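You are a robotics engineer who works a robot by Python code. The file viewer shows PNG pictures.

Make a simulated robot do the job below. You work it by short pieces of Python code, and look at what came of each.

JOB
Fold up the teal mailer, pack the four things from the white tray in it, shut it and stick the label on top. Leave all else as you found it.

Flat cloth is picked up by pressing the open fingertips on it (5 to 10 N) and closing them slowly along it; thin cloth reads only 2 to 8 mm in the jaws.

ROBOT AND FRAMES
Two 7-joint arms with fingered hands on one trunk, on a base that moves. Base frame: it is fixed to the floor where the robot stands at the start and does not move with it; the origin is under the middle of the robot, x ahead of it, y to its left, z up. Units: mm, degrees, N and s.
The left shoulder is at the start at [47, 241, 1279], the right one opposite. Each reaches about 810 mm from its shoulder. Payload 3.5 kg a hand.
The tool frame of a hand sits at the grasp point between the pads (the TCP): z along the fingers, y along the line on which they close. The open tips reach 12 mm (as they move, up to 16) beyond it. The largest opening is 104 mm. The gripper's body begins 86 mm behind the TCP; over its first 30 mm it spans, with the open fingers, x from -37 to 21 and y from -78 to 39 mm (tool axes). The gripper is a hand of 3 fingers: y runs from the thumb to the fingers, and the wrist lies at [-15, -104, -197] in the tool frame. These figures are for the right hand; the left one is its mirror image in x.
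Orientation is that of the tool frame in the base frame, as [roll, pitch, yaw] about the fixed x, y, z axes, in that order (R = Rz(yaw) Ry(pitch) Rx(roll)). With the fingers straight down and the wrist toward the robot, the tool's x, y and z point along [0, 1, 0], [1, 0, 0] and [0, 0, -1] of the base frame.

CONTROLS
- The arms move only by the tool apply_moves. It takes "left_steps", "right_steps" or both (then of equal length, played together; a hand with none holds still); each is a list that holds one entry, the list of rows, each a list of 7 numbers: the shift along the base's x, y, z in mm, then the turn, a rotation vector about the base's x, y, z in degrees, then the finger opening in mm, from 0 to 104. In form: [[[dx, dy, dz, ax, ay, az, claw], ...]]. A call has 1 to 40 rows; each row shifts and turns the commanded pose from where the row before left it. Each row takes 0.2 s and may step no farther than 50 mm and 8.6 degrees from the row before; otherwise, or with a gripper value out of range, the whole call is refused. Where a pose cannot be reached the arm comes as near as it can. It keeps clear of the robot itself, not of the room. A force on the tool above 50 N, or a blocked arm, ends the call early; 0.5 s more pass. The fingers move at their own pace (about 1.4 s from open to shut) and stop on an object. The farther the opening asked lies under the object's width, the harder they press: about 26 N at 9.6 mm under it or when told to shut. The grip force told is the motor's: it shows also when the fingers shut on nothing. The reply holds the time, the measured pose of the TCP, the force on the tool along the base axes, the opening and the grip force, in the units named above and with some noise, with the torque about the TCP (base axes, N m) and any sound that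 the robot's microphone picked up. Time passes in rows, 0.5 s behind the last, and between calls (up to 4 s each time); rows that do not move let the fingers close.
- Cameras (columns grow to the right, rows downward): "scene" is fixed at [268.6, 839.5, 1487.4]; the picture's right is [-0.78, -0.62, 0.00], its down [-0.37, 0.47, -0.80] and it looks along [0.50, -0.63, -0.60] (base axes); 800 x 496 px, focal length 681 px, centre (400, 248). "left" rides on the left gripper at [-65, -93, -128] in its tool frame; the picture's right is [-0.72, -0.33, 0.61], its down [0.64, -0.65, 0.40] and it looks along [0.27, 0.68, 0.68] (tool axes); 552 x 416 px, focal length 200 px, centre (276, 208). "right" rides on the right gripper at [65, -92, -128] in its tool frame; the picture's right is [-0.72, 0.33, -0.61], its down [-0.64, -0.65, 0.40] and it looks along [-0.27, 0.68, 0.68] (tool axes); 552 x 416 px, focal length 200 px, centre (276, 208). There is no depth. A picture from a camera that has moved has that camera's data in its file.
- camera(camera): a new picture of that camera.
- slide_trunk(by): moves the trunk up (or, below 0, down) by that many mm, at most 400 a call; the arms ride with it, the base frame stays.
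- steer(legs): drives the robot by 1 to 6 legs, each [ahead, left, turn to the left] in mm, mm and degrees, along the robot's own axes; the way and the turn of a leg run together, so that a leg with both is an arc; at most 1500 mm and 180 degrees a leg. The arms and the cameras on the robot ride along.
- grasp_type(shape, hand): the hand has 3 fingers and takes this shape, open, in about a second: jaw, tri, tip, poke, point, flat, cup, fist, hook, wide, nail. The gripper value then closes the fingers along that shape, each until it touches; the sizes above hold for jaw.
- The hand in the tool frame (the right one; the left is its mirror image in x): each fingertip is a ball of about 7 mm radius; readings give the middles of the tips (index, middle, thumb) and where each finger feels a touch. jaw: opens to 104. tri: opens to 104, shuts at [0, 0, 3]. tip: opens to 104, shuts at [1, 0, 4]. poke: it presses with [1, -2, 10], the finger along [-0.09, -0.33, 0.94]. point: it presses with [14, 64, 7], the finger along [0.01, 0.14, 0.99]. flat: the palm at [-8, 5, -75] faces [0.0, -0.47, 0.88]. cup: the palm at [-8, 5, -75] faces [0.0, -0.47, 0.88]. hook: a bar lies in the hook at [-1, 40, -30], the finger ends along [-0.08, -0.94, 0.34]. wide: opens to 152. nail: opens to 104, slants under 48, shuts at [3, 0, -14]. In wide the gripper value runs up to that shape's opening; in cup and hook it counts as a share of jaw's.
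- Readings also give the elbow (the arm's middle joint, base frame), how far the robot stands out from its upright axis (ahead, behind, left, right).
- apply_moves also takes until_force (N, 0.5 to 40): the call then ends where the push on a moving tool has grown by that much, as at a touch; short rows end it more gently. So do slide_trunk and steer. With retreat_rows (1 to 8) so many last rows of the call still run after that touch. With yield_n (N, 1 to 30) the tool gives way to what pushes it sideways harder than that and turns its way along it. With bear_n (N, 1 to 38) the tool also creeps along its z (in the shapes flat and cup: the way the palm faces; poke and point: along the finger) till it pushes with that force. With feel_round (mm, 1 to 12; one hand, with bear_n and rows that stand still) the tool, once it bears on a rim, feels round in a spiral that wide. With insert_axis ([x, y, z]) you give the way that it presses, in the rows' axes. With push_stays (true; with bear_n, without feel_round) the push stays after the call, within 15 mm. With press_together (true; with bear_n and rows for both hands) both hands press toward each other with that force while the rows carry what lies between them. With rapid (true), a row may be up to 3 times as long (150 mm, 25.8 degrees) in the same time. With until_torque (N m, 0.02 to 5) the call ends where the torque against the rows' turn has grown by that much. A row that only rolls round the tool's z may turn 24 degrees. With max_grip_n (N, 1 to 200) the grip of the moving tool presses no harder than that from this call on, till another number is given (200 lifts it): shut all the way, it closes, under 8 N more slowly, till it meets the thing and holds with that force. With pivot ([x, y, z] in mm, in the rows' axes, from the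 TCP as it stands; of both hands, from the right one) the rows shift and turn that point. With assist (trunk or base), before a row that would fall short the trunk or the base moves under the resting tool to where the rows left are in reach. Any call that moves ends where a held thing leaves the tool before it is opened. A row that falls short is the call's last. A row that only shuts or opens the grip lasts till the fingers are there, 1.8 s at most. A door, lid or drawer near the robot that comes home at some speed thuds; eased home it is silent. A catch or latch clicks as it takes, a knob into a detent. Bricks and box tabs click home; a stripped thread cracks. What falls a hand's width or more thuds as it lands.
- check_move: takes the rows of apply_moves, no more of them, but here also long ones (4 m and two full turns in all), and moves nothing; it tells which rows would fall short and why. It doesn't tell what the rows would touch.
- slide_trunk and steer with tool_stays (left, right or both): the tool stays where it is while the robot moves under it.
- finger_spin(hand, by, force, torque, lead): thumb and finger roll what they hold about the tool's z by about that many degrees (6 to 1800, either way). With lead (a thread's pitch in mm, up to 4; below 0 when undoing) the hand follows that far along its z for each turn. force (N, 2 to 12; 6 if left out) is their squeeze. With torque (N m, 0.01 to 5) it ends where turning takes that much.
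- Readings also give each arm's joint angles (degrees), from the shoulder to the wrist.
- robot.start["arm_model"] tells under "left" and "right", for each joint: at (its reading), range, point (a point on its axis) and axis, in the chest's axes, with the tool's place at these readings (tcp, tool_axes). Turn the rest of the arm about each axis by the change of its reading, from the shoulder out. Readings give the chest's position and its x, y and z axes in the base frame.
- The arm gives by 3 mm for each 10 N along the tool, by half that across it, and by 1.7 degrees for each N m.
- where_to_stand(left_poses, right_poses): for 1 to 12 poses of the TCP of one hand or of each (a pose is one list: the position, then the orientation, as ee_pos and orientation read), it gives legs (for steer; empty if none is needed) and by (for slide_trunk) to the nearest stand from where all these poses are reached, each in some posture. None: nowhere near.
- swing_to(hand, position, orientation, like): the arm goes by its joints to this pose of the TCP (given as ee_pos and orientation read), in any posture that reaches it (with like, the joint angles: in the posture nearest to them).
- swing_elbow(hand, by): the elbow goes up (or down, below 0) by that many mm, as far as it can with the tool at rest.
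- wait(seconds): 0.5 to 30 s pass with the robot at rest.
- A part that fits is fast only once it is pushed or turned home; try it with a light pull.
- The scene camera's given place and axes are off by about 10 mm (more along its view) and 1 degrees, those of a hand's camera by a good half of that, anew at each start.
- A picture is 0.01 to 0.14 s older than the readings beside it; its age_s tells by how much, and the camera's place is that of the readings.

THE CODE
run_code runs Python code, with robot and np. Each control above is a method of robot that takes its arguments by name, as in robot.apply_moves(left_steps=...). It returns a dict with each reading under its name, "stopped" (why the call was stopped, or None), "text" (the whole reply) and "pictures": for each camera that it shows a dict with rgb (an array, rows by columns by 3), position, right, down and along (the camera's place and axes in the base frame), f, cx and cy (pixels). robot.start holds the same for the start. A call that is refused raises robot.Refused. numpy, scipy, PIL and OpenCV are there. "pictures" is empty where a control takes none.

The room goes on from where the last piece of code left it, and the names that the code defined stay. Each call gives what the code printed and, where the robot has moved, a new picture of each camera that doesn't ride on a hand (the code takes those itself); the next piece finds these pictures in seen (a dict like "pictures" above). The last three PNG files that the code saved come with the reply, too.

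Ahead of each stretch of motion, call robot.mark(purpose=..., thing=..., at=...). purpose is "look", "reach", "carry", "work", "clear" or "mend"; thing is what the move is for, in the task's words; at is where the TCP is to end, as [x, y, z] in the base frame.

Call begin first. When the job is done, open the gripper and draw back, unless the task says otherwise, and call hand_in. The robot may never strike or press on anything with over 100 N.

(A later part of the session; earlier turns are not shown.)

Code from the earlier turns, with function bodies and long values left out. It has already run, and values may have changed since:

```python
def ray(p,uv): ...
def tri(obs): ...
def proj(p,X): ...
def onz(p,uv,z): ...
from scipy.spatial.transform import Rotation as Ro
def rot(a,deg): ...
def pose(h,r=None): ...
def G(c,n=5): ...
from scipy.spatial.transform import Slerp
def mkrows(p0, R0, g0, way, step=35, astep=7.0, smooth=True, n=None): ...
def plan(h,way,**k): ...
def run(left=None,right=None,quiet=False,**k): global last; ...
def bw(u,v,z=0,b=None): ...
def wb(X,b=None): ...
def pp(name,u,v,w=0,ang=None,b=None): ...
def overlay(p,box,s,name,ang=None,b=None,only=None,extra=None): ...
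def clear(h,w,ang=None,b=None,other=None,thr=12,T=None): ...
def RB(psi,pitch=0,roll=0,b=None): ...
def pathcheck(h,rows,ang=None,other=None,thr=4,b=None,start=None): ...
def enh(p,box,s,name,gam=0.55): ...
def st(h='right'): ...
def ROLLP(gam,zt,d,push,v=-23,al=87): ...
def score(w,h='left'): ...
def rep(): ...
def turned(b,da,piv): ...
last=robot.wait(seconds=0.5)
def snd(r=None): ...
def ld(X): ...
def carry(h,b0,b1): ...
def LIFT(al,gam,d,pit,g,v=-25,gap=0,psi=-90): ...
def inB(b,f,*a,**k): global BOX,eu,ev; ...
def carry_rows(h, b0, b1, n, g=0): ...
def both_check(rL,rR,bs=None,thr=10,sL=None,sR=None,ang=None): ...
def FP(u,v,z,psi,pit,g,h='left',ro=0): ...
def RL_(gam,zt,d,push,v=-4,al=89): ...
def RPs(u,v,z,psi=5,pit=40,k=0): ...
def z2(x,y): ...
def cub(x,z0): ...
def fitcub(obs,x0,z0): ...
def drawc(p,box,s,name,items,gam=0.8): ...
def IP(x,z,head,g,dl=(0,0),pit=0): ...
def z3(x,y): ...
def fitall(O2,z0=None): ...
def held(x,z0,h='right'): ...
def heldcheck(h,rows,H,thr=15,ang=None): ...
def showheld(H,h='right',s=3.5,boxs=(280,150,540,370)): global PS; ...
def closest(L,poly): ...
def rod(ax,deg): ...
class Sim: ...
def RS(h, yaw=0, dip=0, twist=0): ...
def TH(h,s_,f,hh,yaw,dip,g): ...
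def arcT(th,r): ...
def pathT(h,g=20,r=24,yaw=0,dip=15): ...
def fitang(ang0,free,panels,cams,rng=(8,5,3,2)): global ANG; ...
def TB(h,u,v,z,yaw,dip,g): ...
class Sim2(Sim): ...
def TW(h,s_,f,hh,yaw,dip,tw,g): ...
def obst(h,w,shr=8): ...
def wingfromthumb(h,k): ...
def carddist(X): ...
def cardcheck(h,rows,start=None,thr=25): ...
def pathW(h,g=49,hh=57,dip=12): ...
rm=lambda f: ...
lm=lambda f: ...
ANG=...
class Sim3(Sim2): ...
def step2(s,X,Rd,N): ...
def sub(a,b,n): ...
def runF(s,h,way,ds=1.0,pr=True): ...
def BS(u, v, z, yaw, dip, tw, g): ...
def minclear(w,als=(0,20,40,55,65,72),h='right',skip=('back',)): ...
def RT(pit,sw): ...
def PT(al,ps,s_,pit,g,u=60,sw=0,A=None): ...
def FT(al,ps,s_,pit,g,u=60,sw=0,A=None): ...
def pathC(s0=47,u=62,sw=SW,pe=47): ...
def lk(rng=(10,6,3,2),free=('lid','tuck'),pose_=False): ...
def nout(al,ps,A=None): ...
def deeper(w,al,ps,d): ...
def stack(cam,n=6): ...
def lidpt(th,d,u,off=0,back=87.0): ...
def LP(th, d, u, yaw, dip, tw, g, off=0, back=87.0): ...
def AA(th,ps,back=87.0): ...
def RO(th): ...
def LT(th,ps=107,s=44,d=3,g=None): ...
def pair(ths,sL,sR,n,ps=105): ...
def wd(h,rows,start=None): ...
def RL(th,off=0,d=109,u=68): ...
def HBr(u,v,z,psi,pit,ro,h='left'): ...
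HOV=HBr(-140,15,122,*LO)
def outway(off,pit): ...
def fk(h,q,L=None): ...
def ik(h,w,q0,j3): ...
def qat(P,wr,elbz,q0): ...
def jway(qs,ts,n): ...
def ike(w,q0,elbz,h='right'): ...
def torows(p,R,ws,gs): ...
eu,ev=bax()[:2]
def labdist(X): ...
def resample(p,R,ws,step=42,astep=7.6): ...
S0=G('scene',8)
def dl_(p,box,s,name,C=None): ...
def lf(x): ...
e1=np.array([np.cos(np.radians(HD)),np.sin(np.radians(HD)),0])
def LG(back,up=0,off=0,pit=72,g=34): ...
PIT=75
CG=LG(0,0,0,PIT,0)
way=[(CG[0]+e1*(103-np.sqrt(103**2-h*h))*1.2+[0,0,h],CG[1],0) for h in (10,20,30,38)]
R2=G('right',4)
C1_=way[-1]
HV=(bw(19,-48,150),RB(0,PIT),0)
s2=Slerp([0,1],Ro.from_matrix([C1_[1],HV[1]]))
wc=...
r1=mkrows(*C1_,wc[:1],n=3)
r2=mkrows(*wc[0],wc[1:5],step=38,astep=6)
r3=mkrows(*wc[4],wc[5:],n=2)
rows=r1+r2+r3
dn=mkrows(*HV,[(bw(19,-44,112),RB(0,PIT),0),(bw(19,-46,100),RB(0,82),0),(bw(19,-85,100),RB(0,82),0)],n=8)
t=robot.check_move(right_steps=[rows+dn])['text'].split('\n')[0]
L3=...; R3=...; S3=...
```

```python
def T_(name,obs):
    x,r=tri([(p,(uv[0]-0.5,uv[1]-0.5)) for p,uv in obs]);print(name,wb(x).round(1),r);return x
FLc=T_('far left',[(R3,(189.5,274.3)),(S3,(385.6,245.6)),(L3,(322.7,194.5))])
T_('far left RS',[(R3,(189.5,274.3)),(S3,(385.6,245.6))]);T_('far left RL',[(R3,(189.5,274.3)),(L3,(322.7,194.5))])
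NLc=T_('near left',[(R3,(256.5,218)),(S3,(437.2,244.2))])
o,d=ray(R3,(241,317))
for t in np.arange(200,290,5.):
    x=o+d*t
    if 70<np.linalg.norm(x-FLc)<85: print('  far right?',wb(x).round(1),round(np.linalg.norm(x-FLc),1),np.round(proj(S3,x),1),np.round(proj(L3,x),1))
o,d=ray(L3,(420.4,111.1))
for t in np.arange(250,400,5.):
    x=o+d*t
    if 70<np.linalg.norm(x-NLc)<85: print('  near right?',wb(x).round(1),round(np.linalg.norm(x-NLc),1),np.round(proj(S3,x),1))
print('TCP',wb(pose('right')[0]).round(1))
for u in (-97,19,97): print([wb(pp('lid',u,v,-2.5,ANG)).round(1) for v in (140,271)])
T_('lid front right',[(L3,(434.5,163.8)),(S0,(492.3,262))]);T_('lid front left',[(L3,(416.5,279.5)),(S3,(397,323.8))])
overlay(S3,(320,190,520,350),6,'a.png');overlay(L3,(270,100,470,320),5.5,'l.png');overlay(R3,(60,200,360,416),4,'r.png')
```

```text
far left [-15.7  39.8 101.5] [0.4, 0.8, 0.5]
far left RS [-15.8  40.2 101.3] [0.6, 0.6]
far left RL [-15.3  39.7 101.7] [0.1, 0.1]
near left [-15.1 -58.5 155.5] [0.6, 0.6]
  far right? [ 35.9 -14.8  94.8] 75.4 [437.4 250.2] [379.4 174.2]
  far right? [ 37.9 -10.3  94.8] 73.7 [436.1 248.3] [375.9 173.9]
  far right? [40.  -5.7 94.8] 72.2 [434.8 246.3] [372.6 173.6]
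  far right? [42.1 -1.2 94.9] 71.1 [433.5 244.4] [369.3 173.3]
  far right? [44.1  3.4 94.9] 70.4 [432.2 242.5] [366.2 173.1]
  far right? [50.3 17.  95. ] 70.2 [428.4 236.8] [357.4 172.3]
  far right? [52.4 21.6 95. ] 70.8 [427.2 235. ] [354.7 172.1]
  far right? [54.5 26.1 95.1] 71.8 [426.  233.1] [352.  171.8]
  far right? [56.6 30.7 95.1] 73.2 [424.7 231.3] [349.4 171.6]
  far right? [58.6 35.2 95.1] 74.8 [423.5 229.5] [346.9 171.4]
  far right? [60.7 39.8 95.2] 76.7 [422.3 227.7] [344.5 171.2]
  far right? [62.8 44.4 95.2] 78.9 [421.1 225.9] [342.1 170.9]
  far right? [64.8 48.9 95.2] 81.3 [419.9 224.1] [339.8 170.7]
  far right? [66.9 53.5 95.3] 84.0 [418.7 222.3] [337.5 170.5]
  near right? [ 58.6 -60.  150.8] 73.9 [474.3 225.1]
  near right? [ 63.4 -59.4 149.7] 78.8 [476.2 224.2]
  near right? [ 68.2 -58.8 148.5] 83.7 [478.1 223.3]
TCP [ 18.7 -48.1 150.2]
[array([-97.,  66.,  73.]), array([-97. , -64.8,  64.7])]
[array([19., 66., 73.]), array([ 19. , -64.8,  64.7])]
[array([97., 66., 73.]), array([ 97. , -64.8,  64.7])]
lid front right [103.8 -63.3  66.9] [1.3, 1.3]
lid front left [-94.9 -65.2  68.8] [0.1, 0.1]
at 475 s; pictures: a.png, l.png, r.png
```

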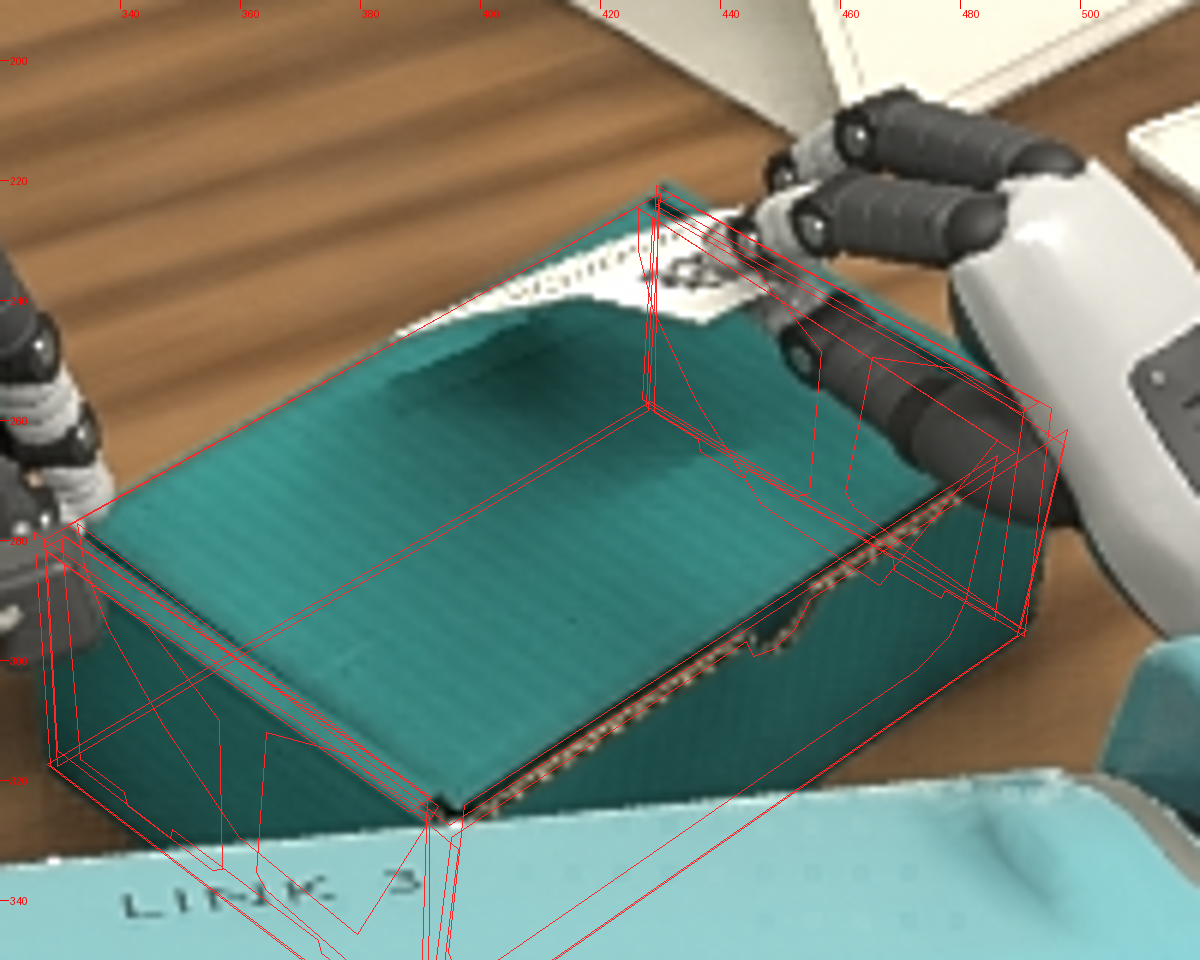

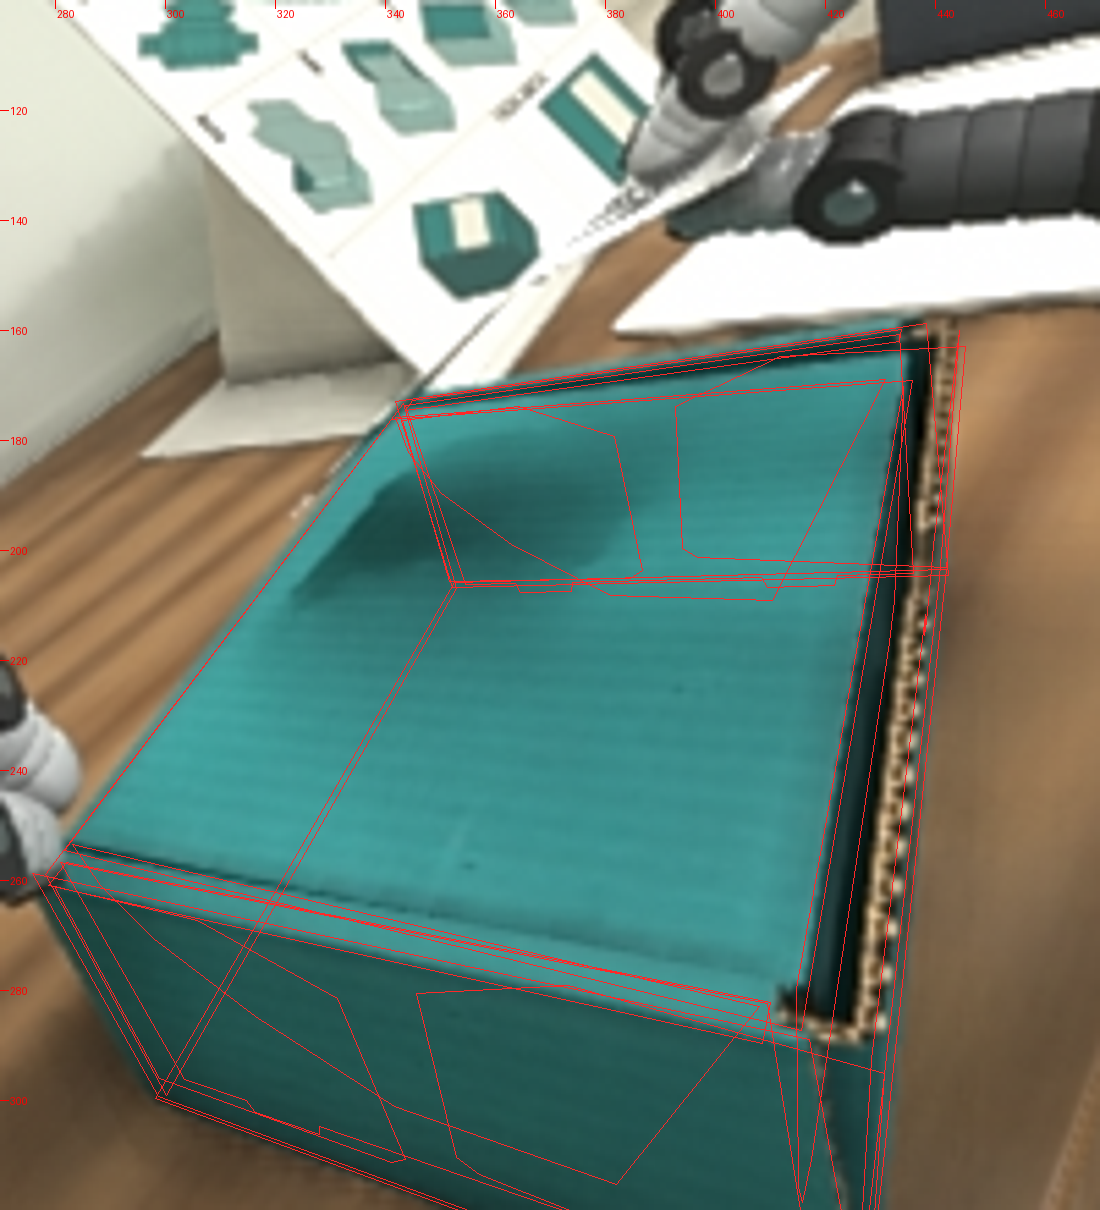

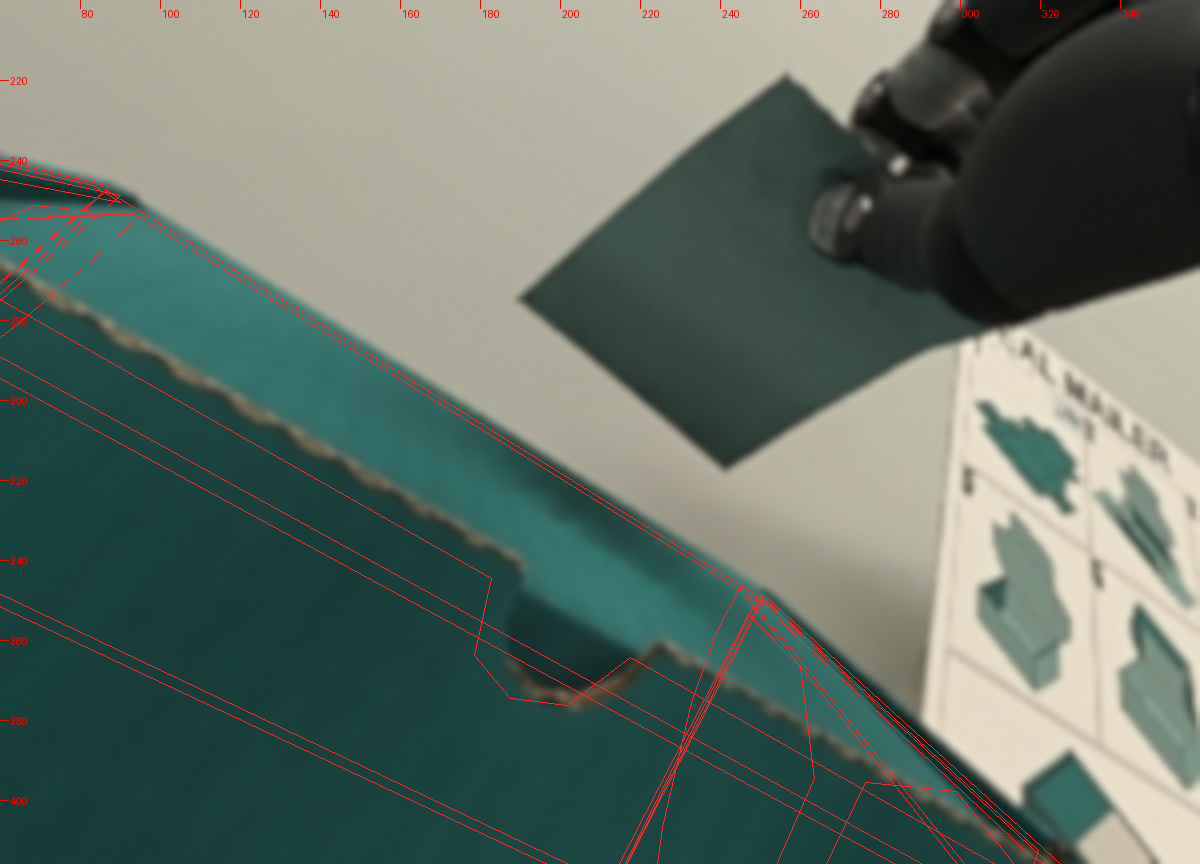

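```python
LC=np.array([bw(-15.7,39.8,101.5),bw(61.3,41,95.2),bw(62,-59.6,150),bw(-15.1,-58.5,155.5)])
pH,RH_=pose('right');LT_=(LC-pH)@RH_      # corners in the tool frame
def place(pit_add,target):
    dR=rot(eu,pit_add)@rot(ev,-4.0)
    C=LT_@(dR@RH_).T;a=C[1]-C[0];b=(C[0]+C[1]-C[2]-C[3])/2
    yaw=np.degrees(np.arctan2(a@ev,a@eu))*0.5+np.degrees(np.arctan2(-b@eu,b@ev))*0.5
    R=rot([0,0,1],-yaw)@dR@RH_;C=LT_@R.T;p=bw(*target)-(C[0]+C[1])/2
    return (p,R,0),C+p
w,C=place(8,(22.5,60.5,82));print(wb(w[0]).round(1),[wb(c).round(1) for c in C]);print(clear('right',(w[0]-[0,0,6],w[1],0),thr=25))
rows=mkrows(pH,RH_,0,[w],n=6)
t=robot.check_move(right_steps=[rows+[[0,0,-8,0,0,0,0]]+mkrows(w[0]-[0,0,8],w[1],0,[(w[0]-ev*50+[0,0,10],w[1],0)],n=3)])['text'].split('\n')[0];print(t)
for o in [(-60,10,0),(-60,12,-10),(-50,15,-10),(-70,10,-5)]:
    ways=[HBr(-60,40,120,*o),HBr(20,42,100,*o),HBr(20,42,83,*o),HBr(20,-45,77,*o),HBr(-5,-45,77,*o),HBr(-5,50,83,*o),HBr(48,50,83,*o),HBr(48,-45,77,*o)]
    r=plan('left',ways,n=30);print(o,robot.check_move(left_steps=[r])['text'].split('\n')[0][:120],min(wd('left',r)),clear('left',ways[2],other=w,thr=40),[wb(ways[2][0]+ways[2][1]@np.array(x)).round(0) for x in last['left_fingertips']])
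```

```text
[ 15.4 -34.3 120.6] [array([-16.1,  59.6,  82.4]), array([61.1, 61.4, 81.6]), array([ 58.7, -45.9, 121.8]), array([-18.6, -45.3, 122.1])]
front/thumb:12+thumbP:11 lid/thumb:21+thumbP:21 tuck/thumb:22+thumbP:22
every row is in reach
(-60, 10, 0) every row is in reach 345 back/index:18+middle:6+thumb:18 lid/index:6+middle:4+thumb:4 other/thumbP:39 [array([32., 41., 83.]), array([22., 55., 84.]), array([21., 42., 83.])]
(-60, 12, -10) every row is in reach 363 back/index:18+middle:5+thumb:18 lid/index:7+middle:2+thumb:4 [array([31., 41., 84.]), array([22., 55., 83.]), array([21., 42., 83.])]
(-50, 15, -10) every row is in reach 337 back/index:17+middle:5+thumb:18 lid/index:8+middle:3+thumb:4 other/thumbP:40 [array([31., 43., 85.]), array([20., 55., 83.]), array([21., 42., 83.])]
(-70, 10, -5) every row is in reach 375 back/index:20+middle:6+thumb:18 lid/index:6+middle:3+thumb:4 [array([31., 39., 83.]), array([24., 54., 83.]), array([21., 42., 83.])]
at 475 s; pictures: scene
```

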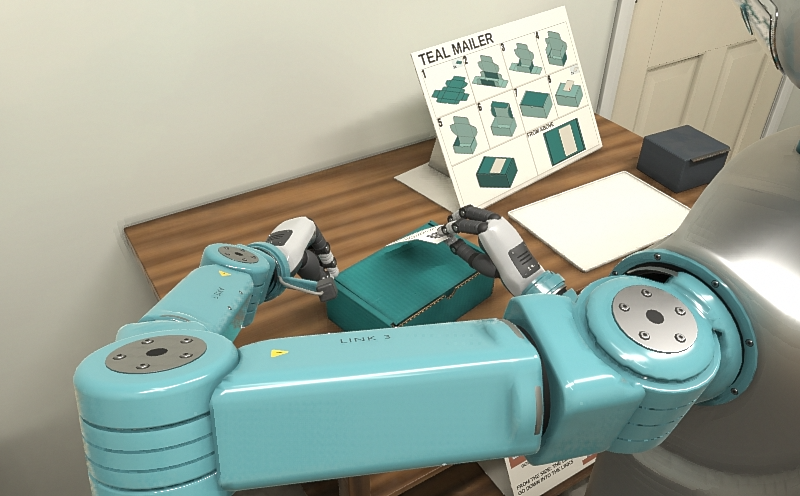

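```python
robot.mark(purpose='carry',thing='label',at=[float(x) for x in w[0]-[0,0,7]])
run(right=rows,quiet=True);print(last['stopped'],snd(),wb(pose('right')[0]).round(1));st('right');CMR=w
R3=G('right',5);L3=G('left',5);S3=G('scene',5)
dl_(R3,(140,180,340,380),6,'r.png',C);dl_(L3,(270,120,450,260),6.6,'l.png',C);dl_(S3,(360,210,480,290),10,'a.png',C)
```

```text
None [] [ 15.4 -34.6 120.1]
[array([  9.9, -31.1, 122.9]), array([ 26.7, -29.7, 123.1]), array([ 15.9, -33.5, 113.1])] [[6.6, -0.3, 3.7], [-10.4, -1.5, 3.0], [-1.5, -1.9, 3.0]] grip 10.0 [[5.3, 3.6, 3.1], [-11.5, 2.8, 4.6], [0.0, -6.8, 1.9]] F [-0.3  0.5  0.6]
at 477 s; pictures: scene, r.png, l.png, a.png
```

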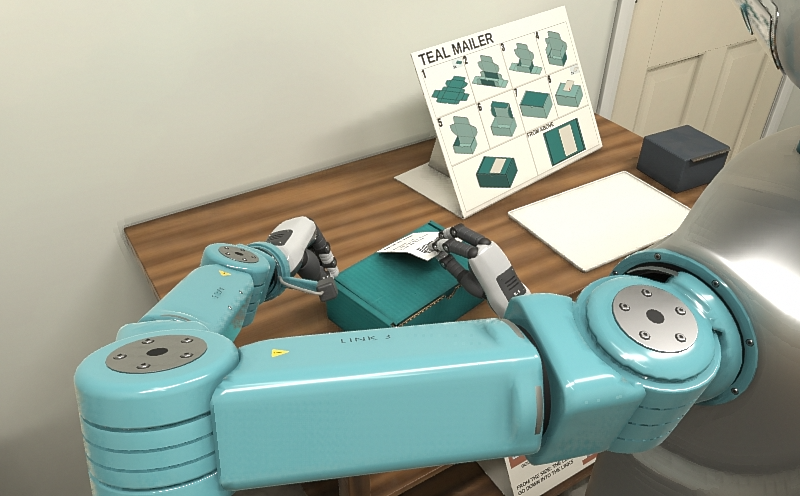

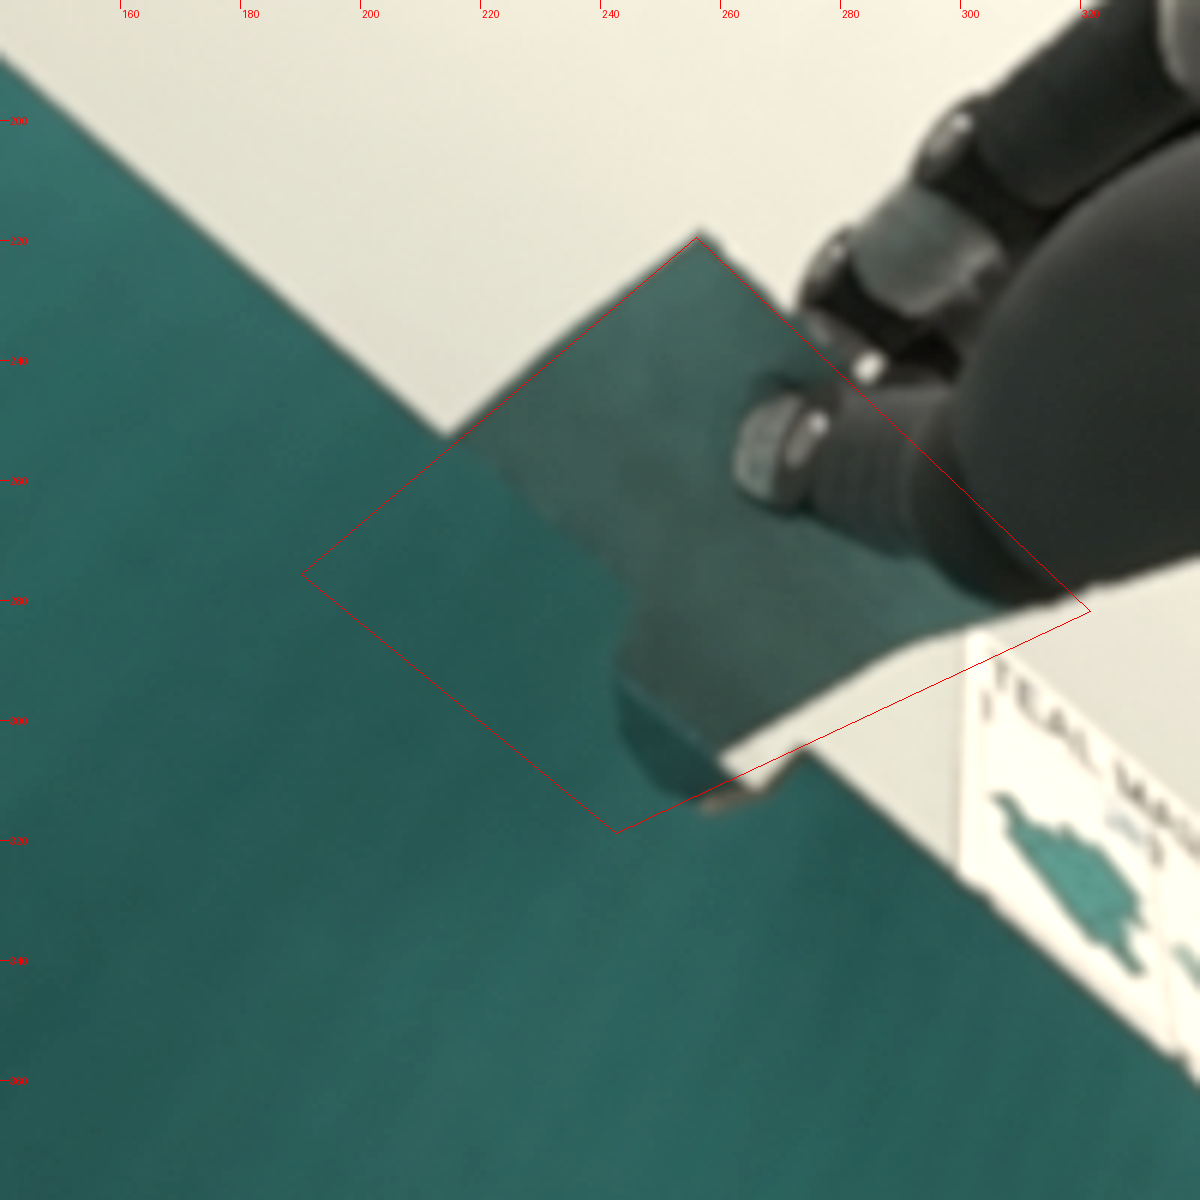

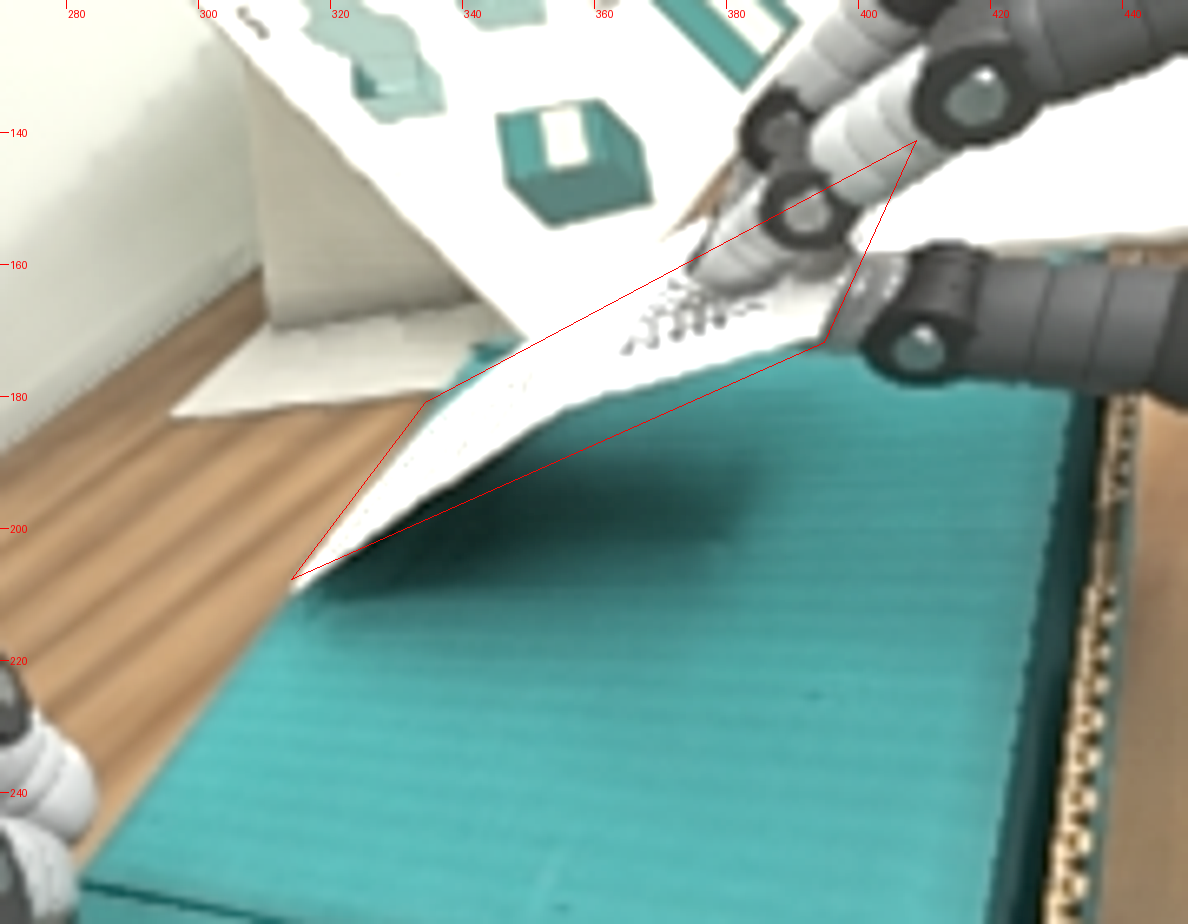

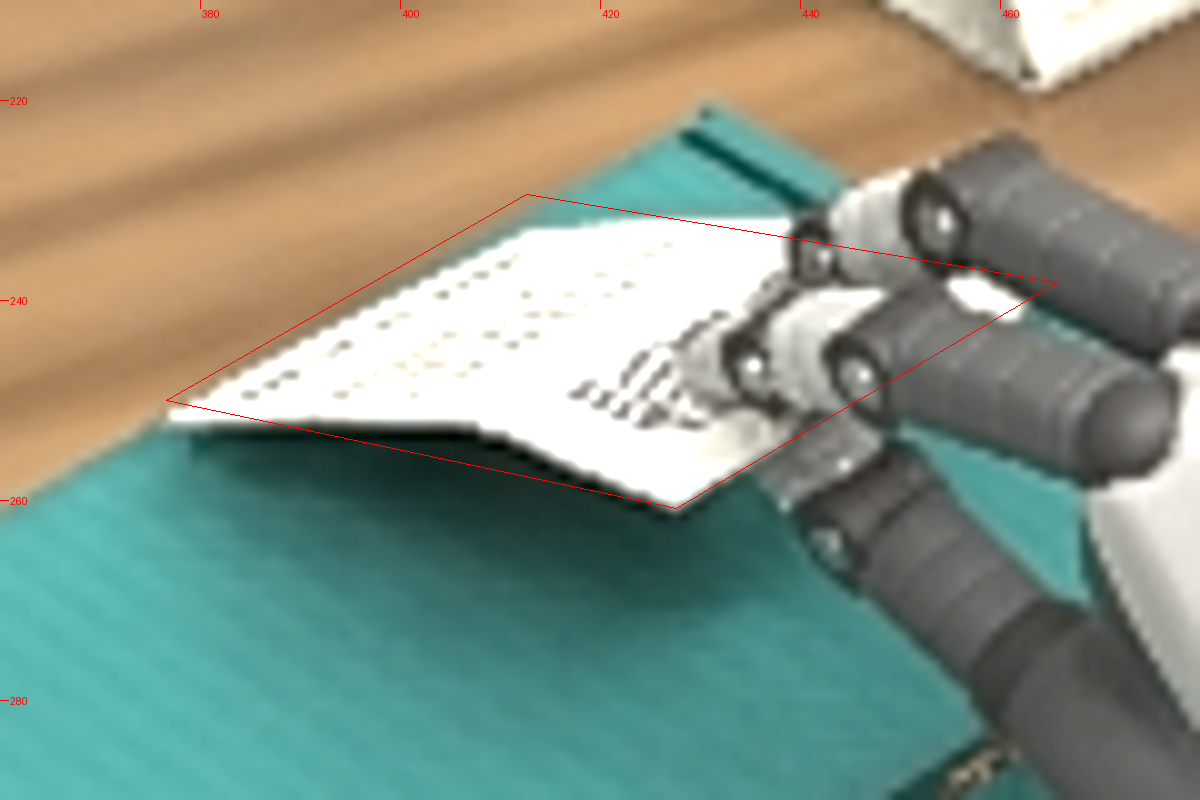

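```python
T_('far left',[(S3,(376.6,251.6)),(L3,(314.4,209.8))]);T_('near left',[(S3,(427.5,261.3)),(L3,(395,171.8)),(R3,(256.5,217.8))])
for z in (74,76,78,80): print(z,'FR',wb(onz(S3,(412.2,232.3),803.3+z)).round(1),'FL',wb(onz(S3,(376.1,251.1),803.3+z)).round(1),'| back edge S',[wb(onz(S3,uv,803.3+z)).round(1)[:2] for uv in [(359.5,261.3),(372,254.3),(419.5,226.3)]],'L',[wb(onz(L3,uv,803.3+z)).round(1)[:2] for uv in [(283,250),(299.5,228),(311,212.5)]])
dl_(L3,(300,165,370,225),16,'l.png',C);enh(S3,(365,215,435,265),16,'a.png',1.3)
```

```text
far left [-14.8  61.4  78. ] [0.1, 0.1]
near left [-19.7 -46.  122.6] [0.3, 0.3, 0.4]
74 FR [62.6 62.6 74. ] FL [-11.2  65.2  74. ] | back edge S [array([-45.7,  63.6]), array([-21. ,  63.6]), array([82.5, 66.3])] L [array([-92.8,  65.4]), array([-51.5,  66.1]), array([-16.8,  66.9])]
76 FR [60.5 60.6 76. ] FL [-13.   63.3  76. ] | back edge S [array([-47.4,  61.6]), array([-22.8,  61.6]), array([80.4, 64.3])] L [array([-94.5,  63.2]), array([-53.8,  63.8]), array([-19.5,  64.6])]
78 FR [58.5 58.6 78. ] FL [-14.8  61.3  78. ] | back edge S [array([-49.1,  59.6]), array([-24.5,  59.6]), array([78.3, 62.3])] L [array([-96.2,  60.9]), array([-56.1,  61.5]), array([-22.3,  62.3])]
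80 FR [56.4 56.7 80. ] FL [-16.6  59.3  80. ] | back edge S [array([-50.8,  57.7]), array([-26.3,  57.6]), array([76.2, 60.3])] L [array([-97.9,  58.6]), array([-58.4,  59.3]), array([-25.1,  60. ])]
at 477 s; pictures: l.png, a.png
```

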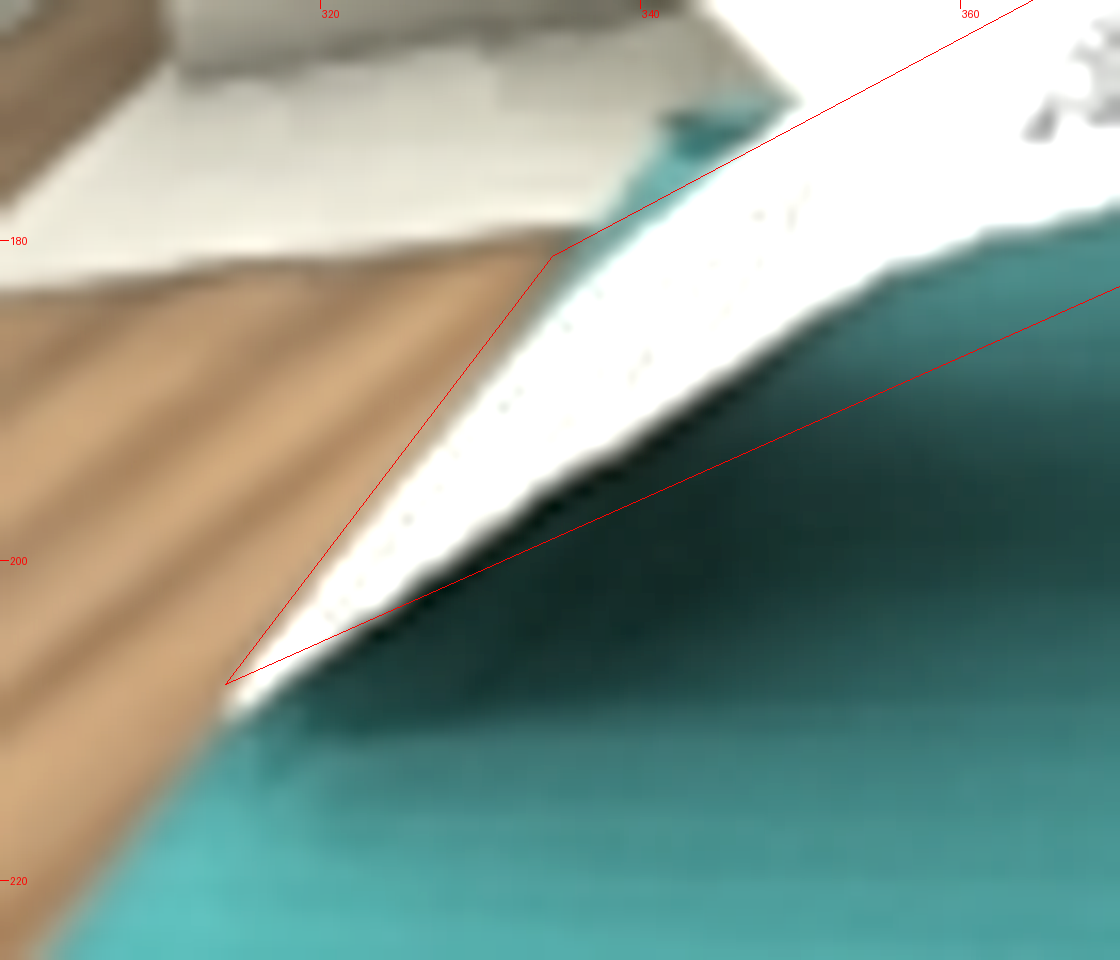

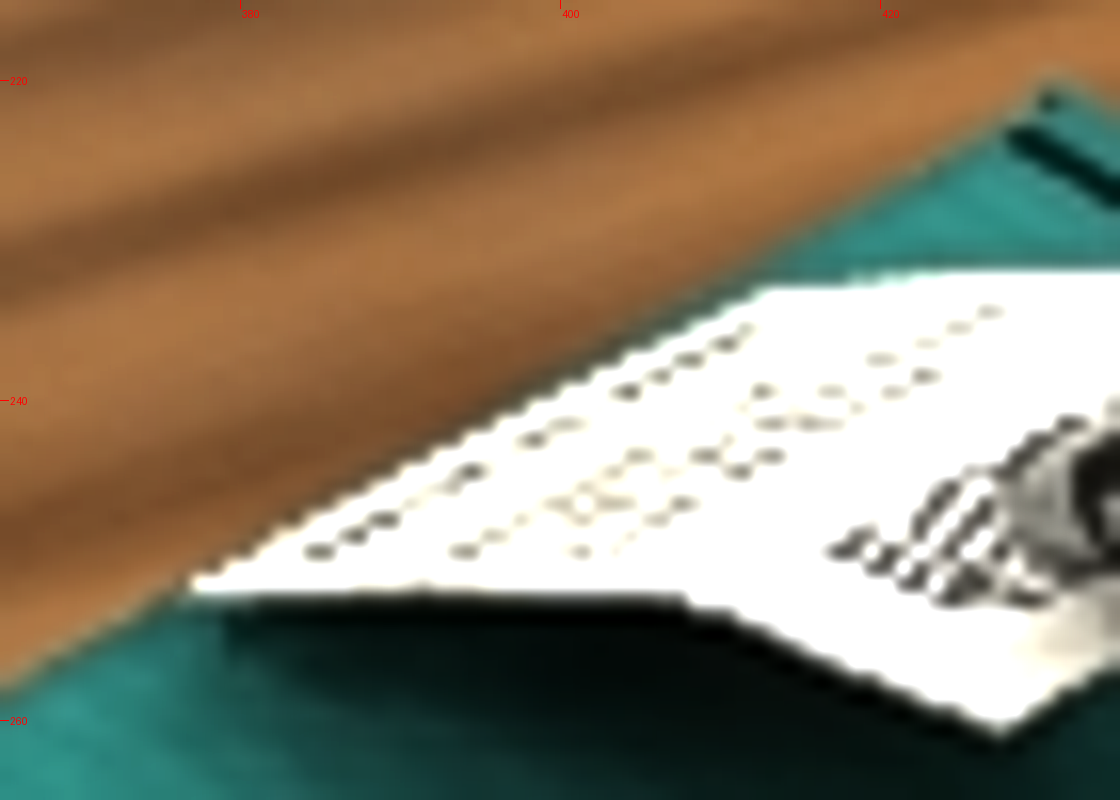

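```python
LO=(-65,11,-7)
piv=bw(23,61.5,77);Rz=rot([0,0,1],2.3)
a1=(piv+Rz@(CMR[0]-piv)-ev*2.3,Rz@CMR[1],0);a2=(a1[0]-[0,0,4.5],a1[1],0);a3=(a2[0]-ev*1.5-[0,0,4.5],a1[1],0)
rr=mkrows(*CMR,[(a1[0]-[0,0,0.5],a1[1],0)],n=3)+mkrows(a1[0]-[0,0,0.5],a1[1],0,[a2],n=2)+mkrows(*a2,[a3],n=2)
Lw=[HBr(-60,36,122,*LO),HBr(5,41,110,*LO),HBr(20,41,97,*LO)]
rl=mkrows(*HOV,Lw,n=7);print(np.linalg.norm(np.array(rl)[:,:3],axis=1).round(0),wb(a3[0]).round(1),clear('right',a3,thr=15))
t=robot.check_move(left_steps=[rl],right_steps=[rr])['text'].split('\n')[0];print(t);both_check(rl,rr,thr=20)
if t.startswith('every'):
    robot.mark(purpose='carry',thing='label',at=[float(x) for x in a3[0]])
    run(left=rl,right=rr,quiet=True);print(last['stopped'],snd());CMR=a3
    S4=G('scene',3);L4=G('left',3)
    robot.mark(purpose='work',thing='label',at=[float(x) for x in HBr(20,41,80,*LO)[0]])
    run(left=[[0,0,-5,0,0,0,0]]*5,until_force=6,quiet=True);print(last['stopped'],snd());st('left');st('right')
    L3=G('left',5);S3=G('scene',5)
    enh(S4,(340,200,480,300),8,'r.png',1.1);enh(L3,(180,100,500,380),3.7,'l.png',1.1);enh(S3,(340,200,480,300),8,'a.png',1.1)
```

```text
[15. 19. 22. 24. 28. 33. 30.] [ 19.3 -38.4 111.6] front/thumb:11+thumbP:11
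every row is in reach
row 7 L back/middle:18 lid/index:20+middle:16+thumb:18
None []
stopped in row 5 (left hand): the force on the tool changed by as much as was asked; the commanded pose now lies on the row's line, as far along as the tool got []
[array([31. , 39.1, 81.9]), array([22.6, 53.2, 81.3]), array([21.8, 41.9, 82.6])] None grip 10.1 [[-6.4, 2.9, 4.5], [9.9, 1.6, 2.7], [-0.1, -3.8, 1.6]] F [-0.1 -0.6  1.6]
[array([ 12.9, -34.9, 114.4]), array([ 29.6, -32.8, 114.6]), array([ 19. , -37.1, 104.6])] [[4.9, -0.3, 1.7], [-10.8, -2.8, 3.1], [-1.3, -1.8, 3.7]] grip 10.5 [[5.3, 3.6, 3.1], [-11.5, 2.8, 4.6], [0.0, -6.8, 1.9]] F [-0.2  1.   0. ]
at 481 s; pictures: scene, r.png, l.png, a.png
```

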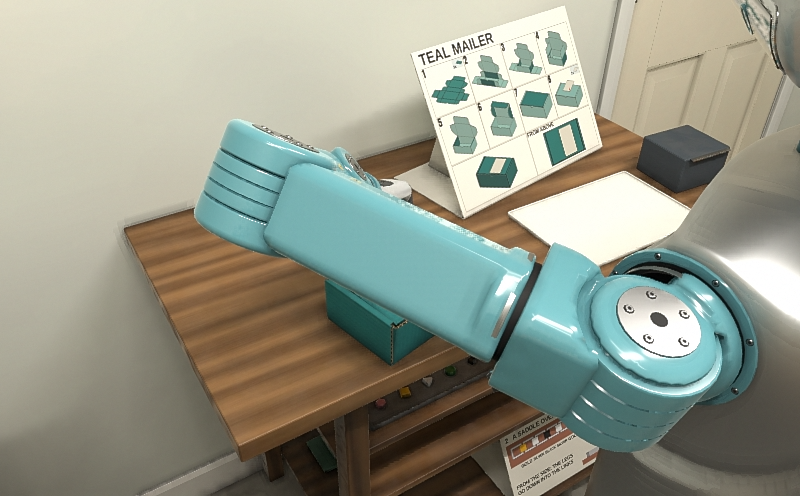

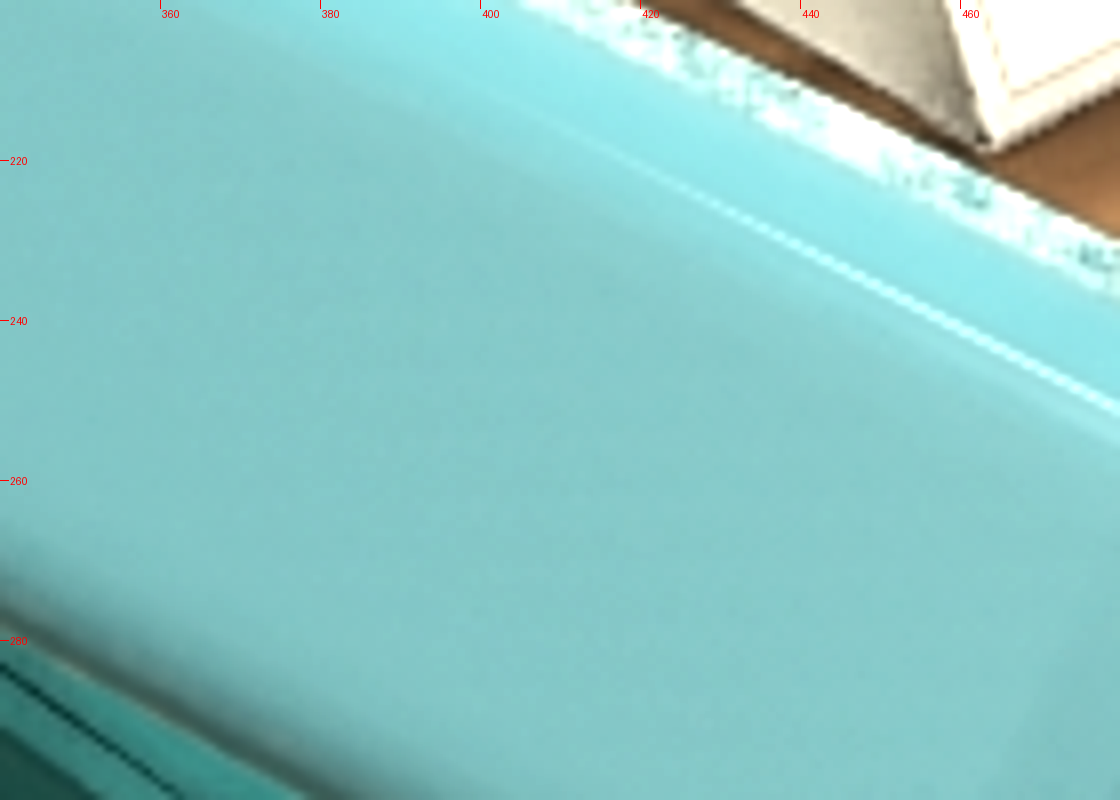

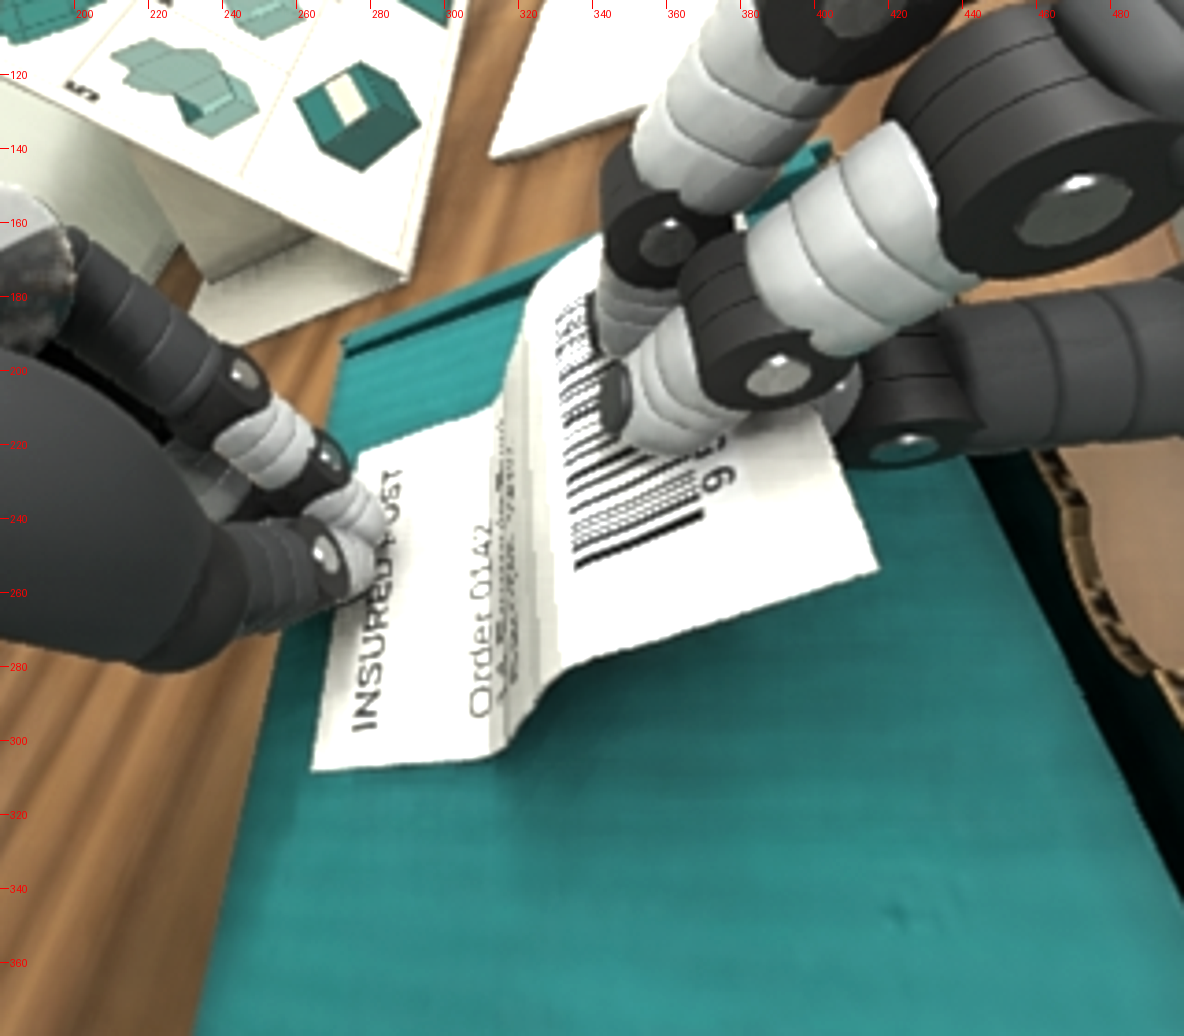

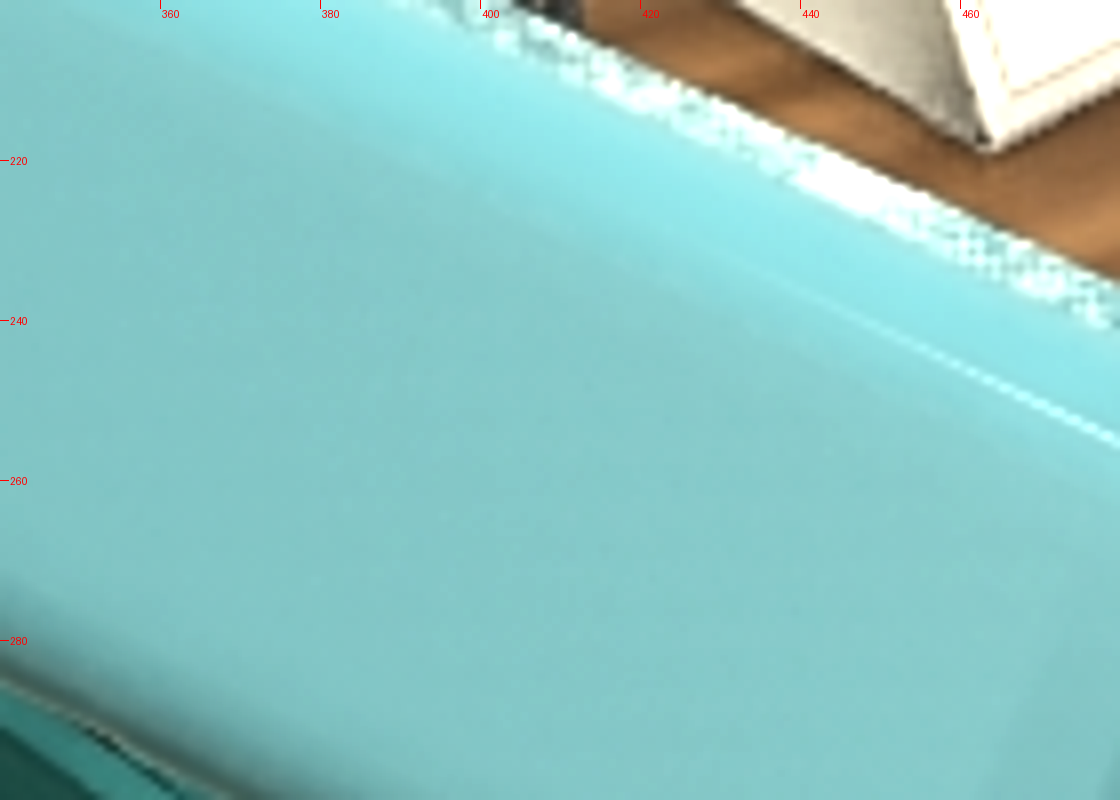

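```python
robot.mark(purpose='work',thing='label',at=[float(x) for x in pose('left')[0]])
run(left=[[0]*7]*4,bear_n=8,push_stays=True,insert_axis=[0,0,-1],quiet=True);print(last['stopped'],snd());st('left')
b1=(CMR[0]+[0,0,6]-ev*3,CMR[1],22);b2=(CMR[0]-ev*28+[0,0,7],CMR[1],22);b3=(CMR[0]-ev*52+eu*12+[0,0,10],CMR[1],22)
rr=mkrows(*CMR,[b1],n=2);rr[0][6]=12.;rr+=[[0]*6+[22.]]+mkrows(*b1,[b2,b3],n=5)
pathcheck('right',rr,thr=8,start=CMR[:2]);t=robot.check_move(right_steps=[rr])['text'].split('\n')[0];print(t)
if t.startswith('every'):
    robot.mark(purpose='clear',thing='label',at=[float(x) for x in b3[0]])
    run(right=rr,quiet=True);print(last['stopped'],snd());st('left');st('right');CMR=b3
    L3=G('left',5);enh(L3,(200,130,520,400),3.7,'l.png',1.1);enh(G('right',3),(0,0,552,416),2,'r.png',0.9)
```

```text
None []
[array([31.2, 39.2, 81.4]), array([22.8, 53.3, 80.8]), array([22. , 42. , 82.1])] [None, [10.6, -0.7, 7.4], None] grip 9.7 [[-6.4, 2.9, 4.5], [9.9, 1.6, 2.7], [-0.1, -3.8, 1.6]] F [-0.1 -1.4  8.4]
every row is in reach
None []
[array([32. , 40.5, 81. ]), array([23.2, 54.5, 80.9]), array([22.8, 43.3, 81.7])] [None, [11.9, -2.7, 7.1], None] grip 9.9 [[-6.4, 2.9, 4.5], [9.8, 1.3, 2.2], [-0.1, -3.8, 1.6]] F [ 1.7 -1.4  8.6]
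[array([ 23.4, -84.3, 137.8]), array([ 40.6, -84.2, 139.4]), array([ 32.8, -90.2, 100.9])] [None, None, [-0.9, -13.3, 4.9]] grip 0.1 [[6.1, 18.1, 4.4], [-11.1, 18.4, 3.8], [-0.5, -19.8, 2.6]] F [-0.3  0.6 -0.3]
at 485 s; pictures: scene, l.png, r.png
```

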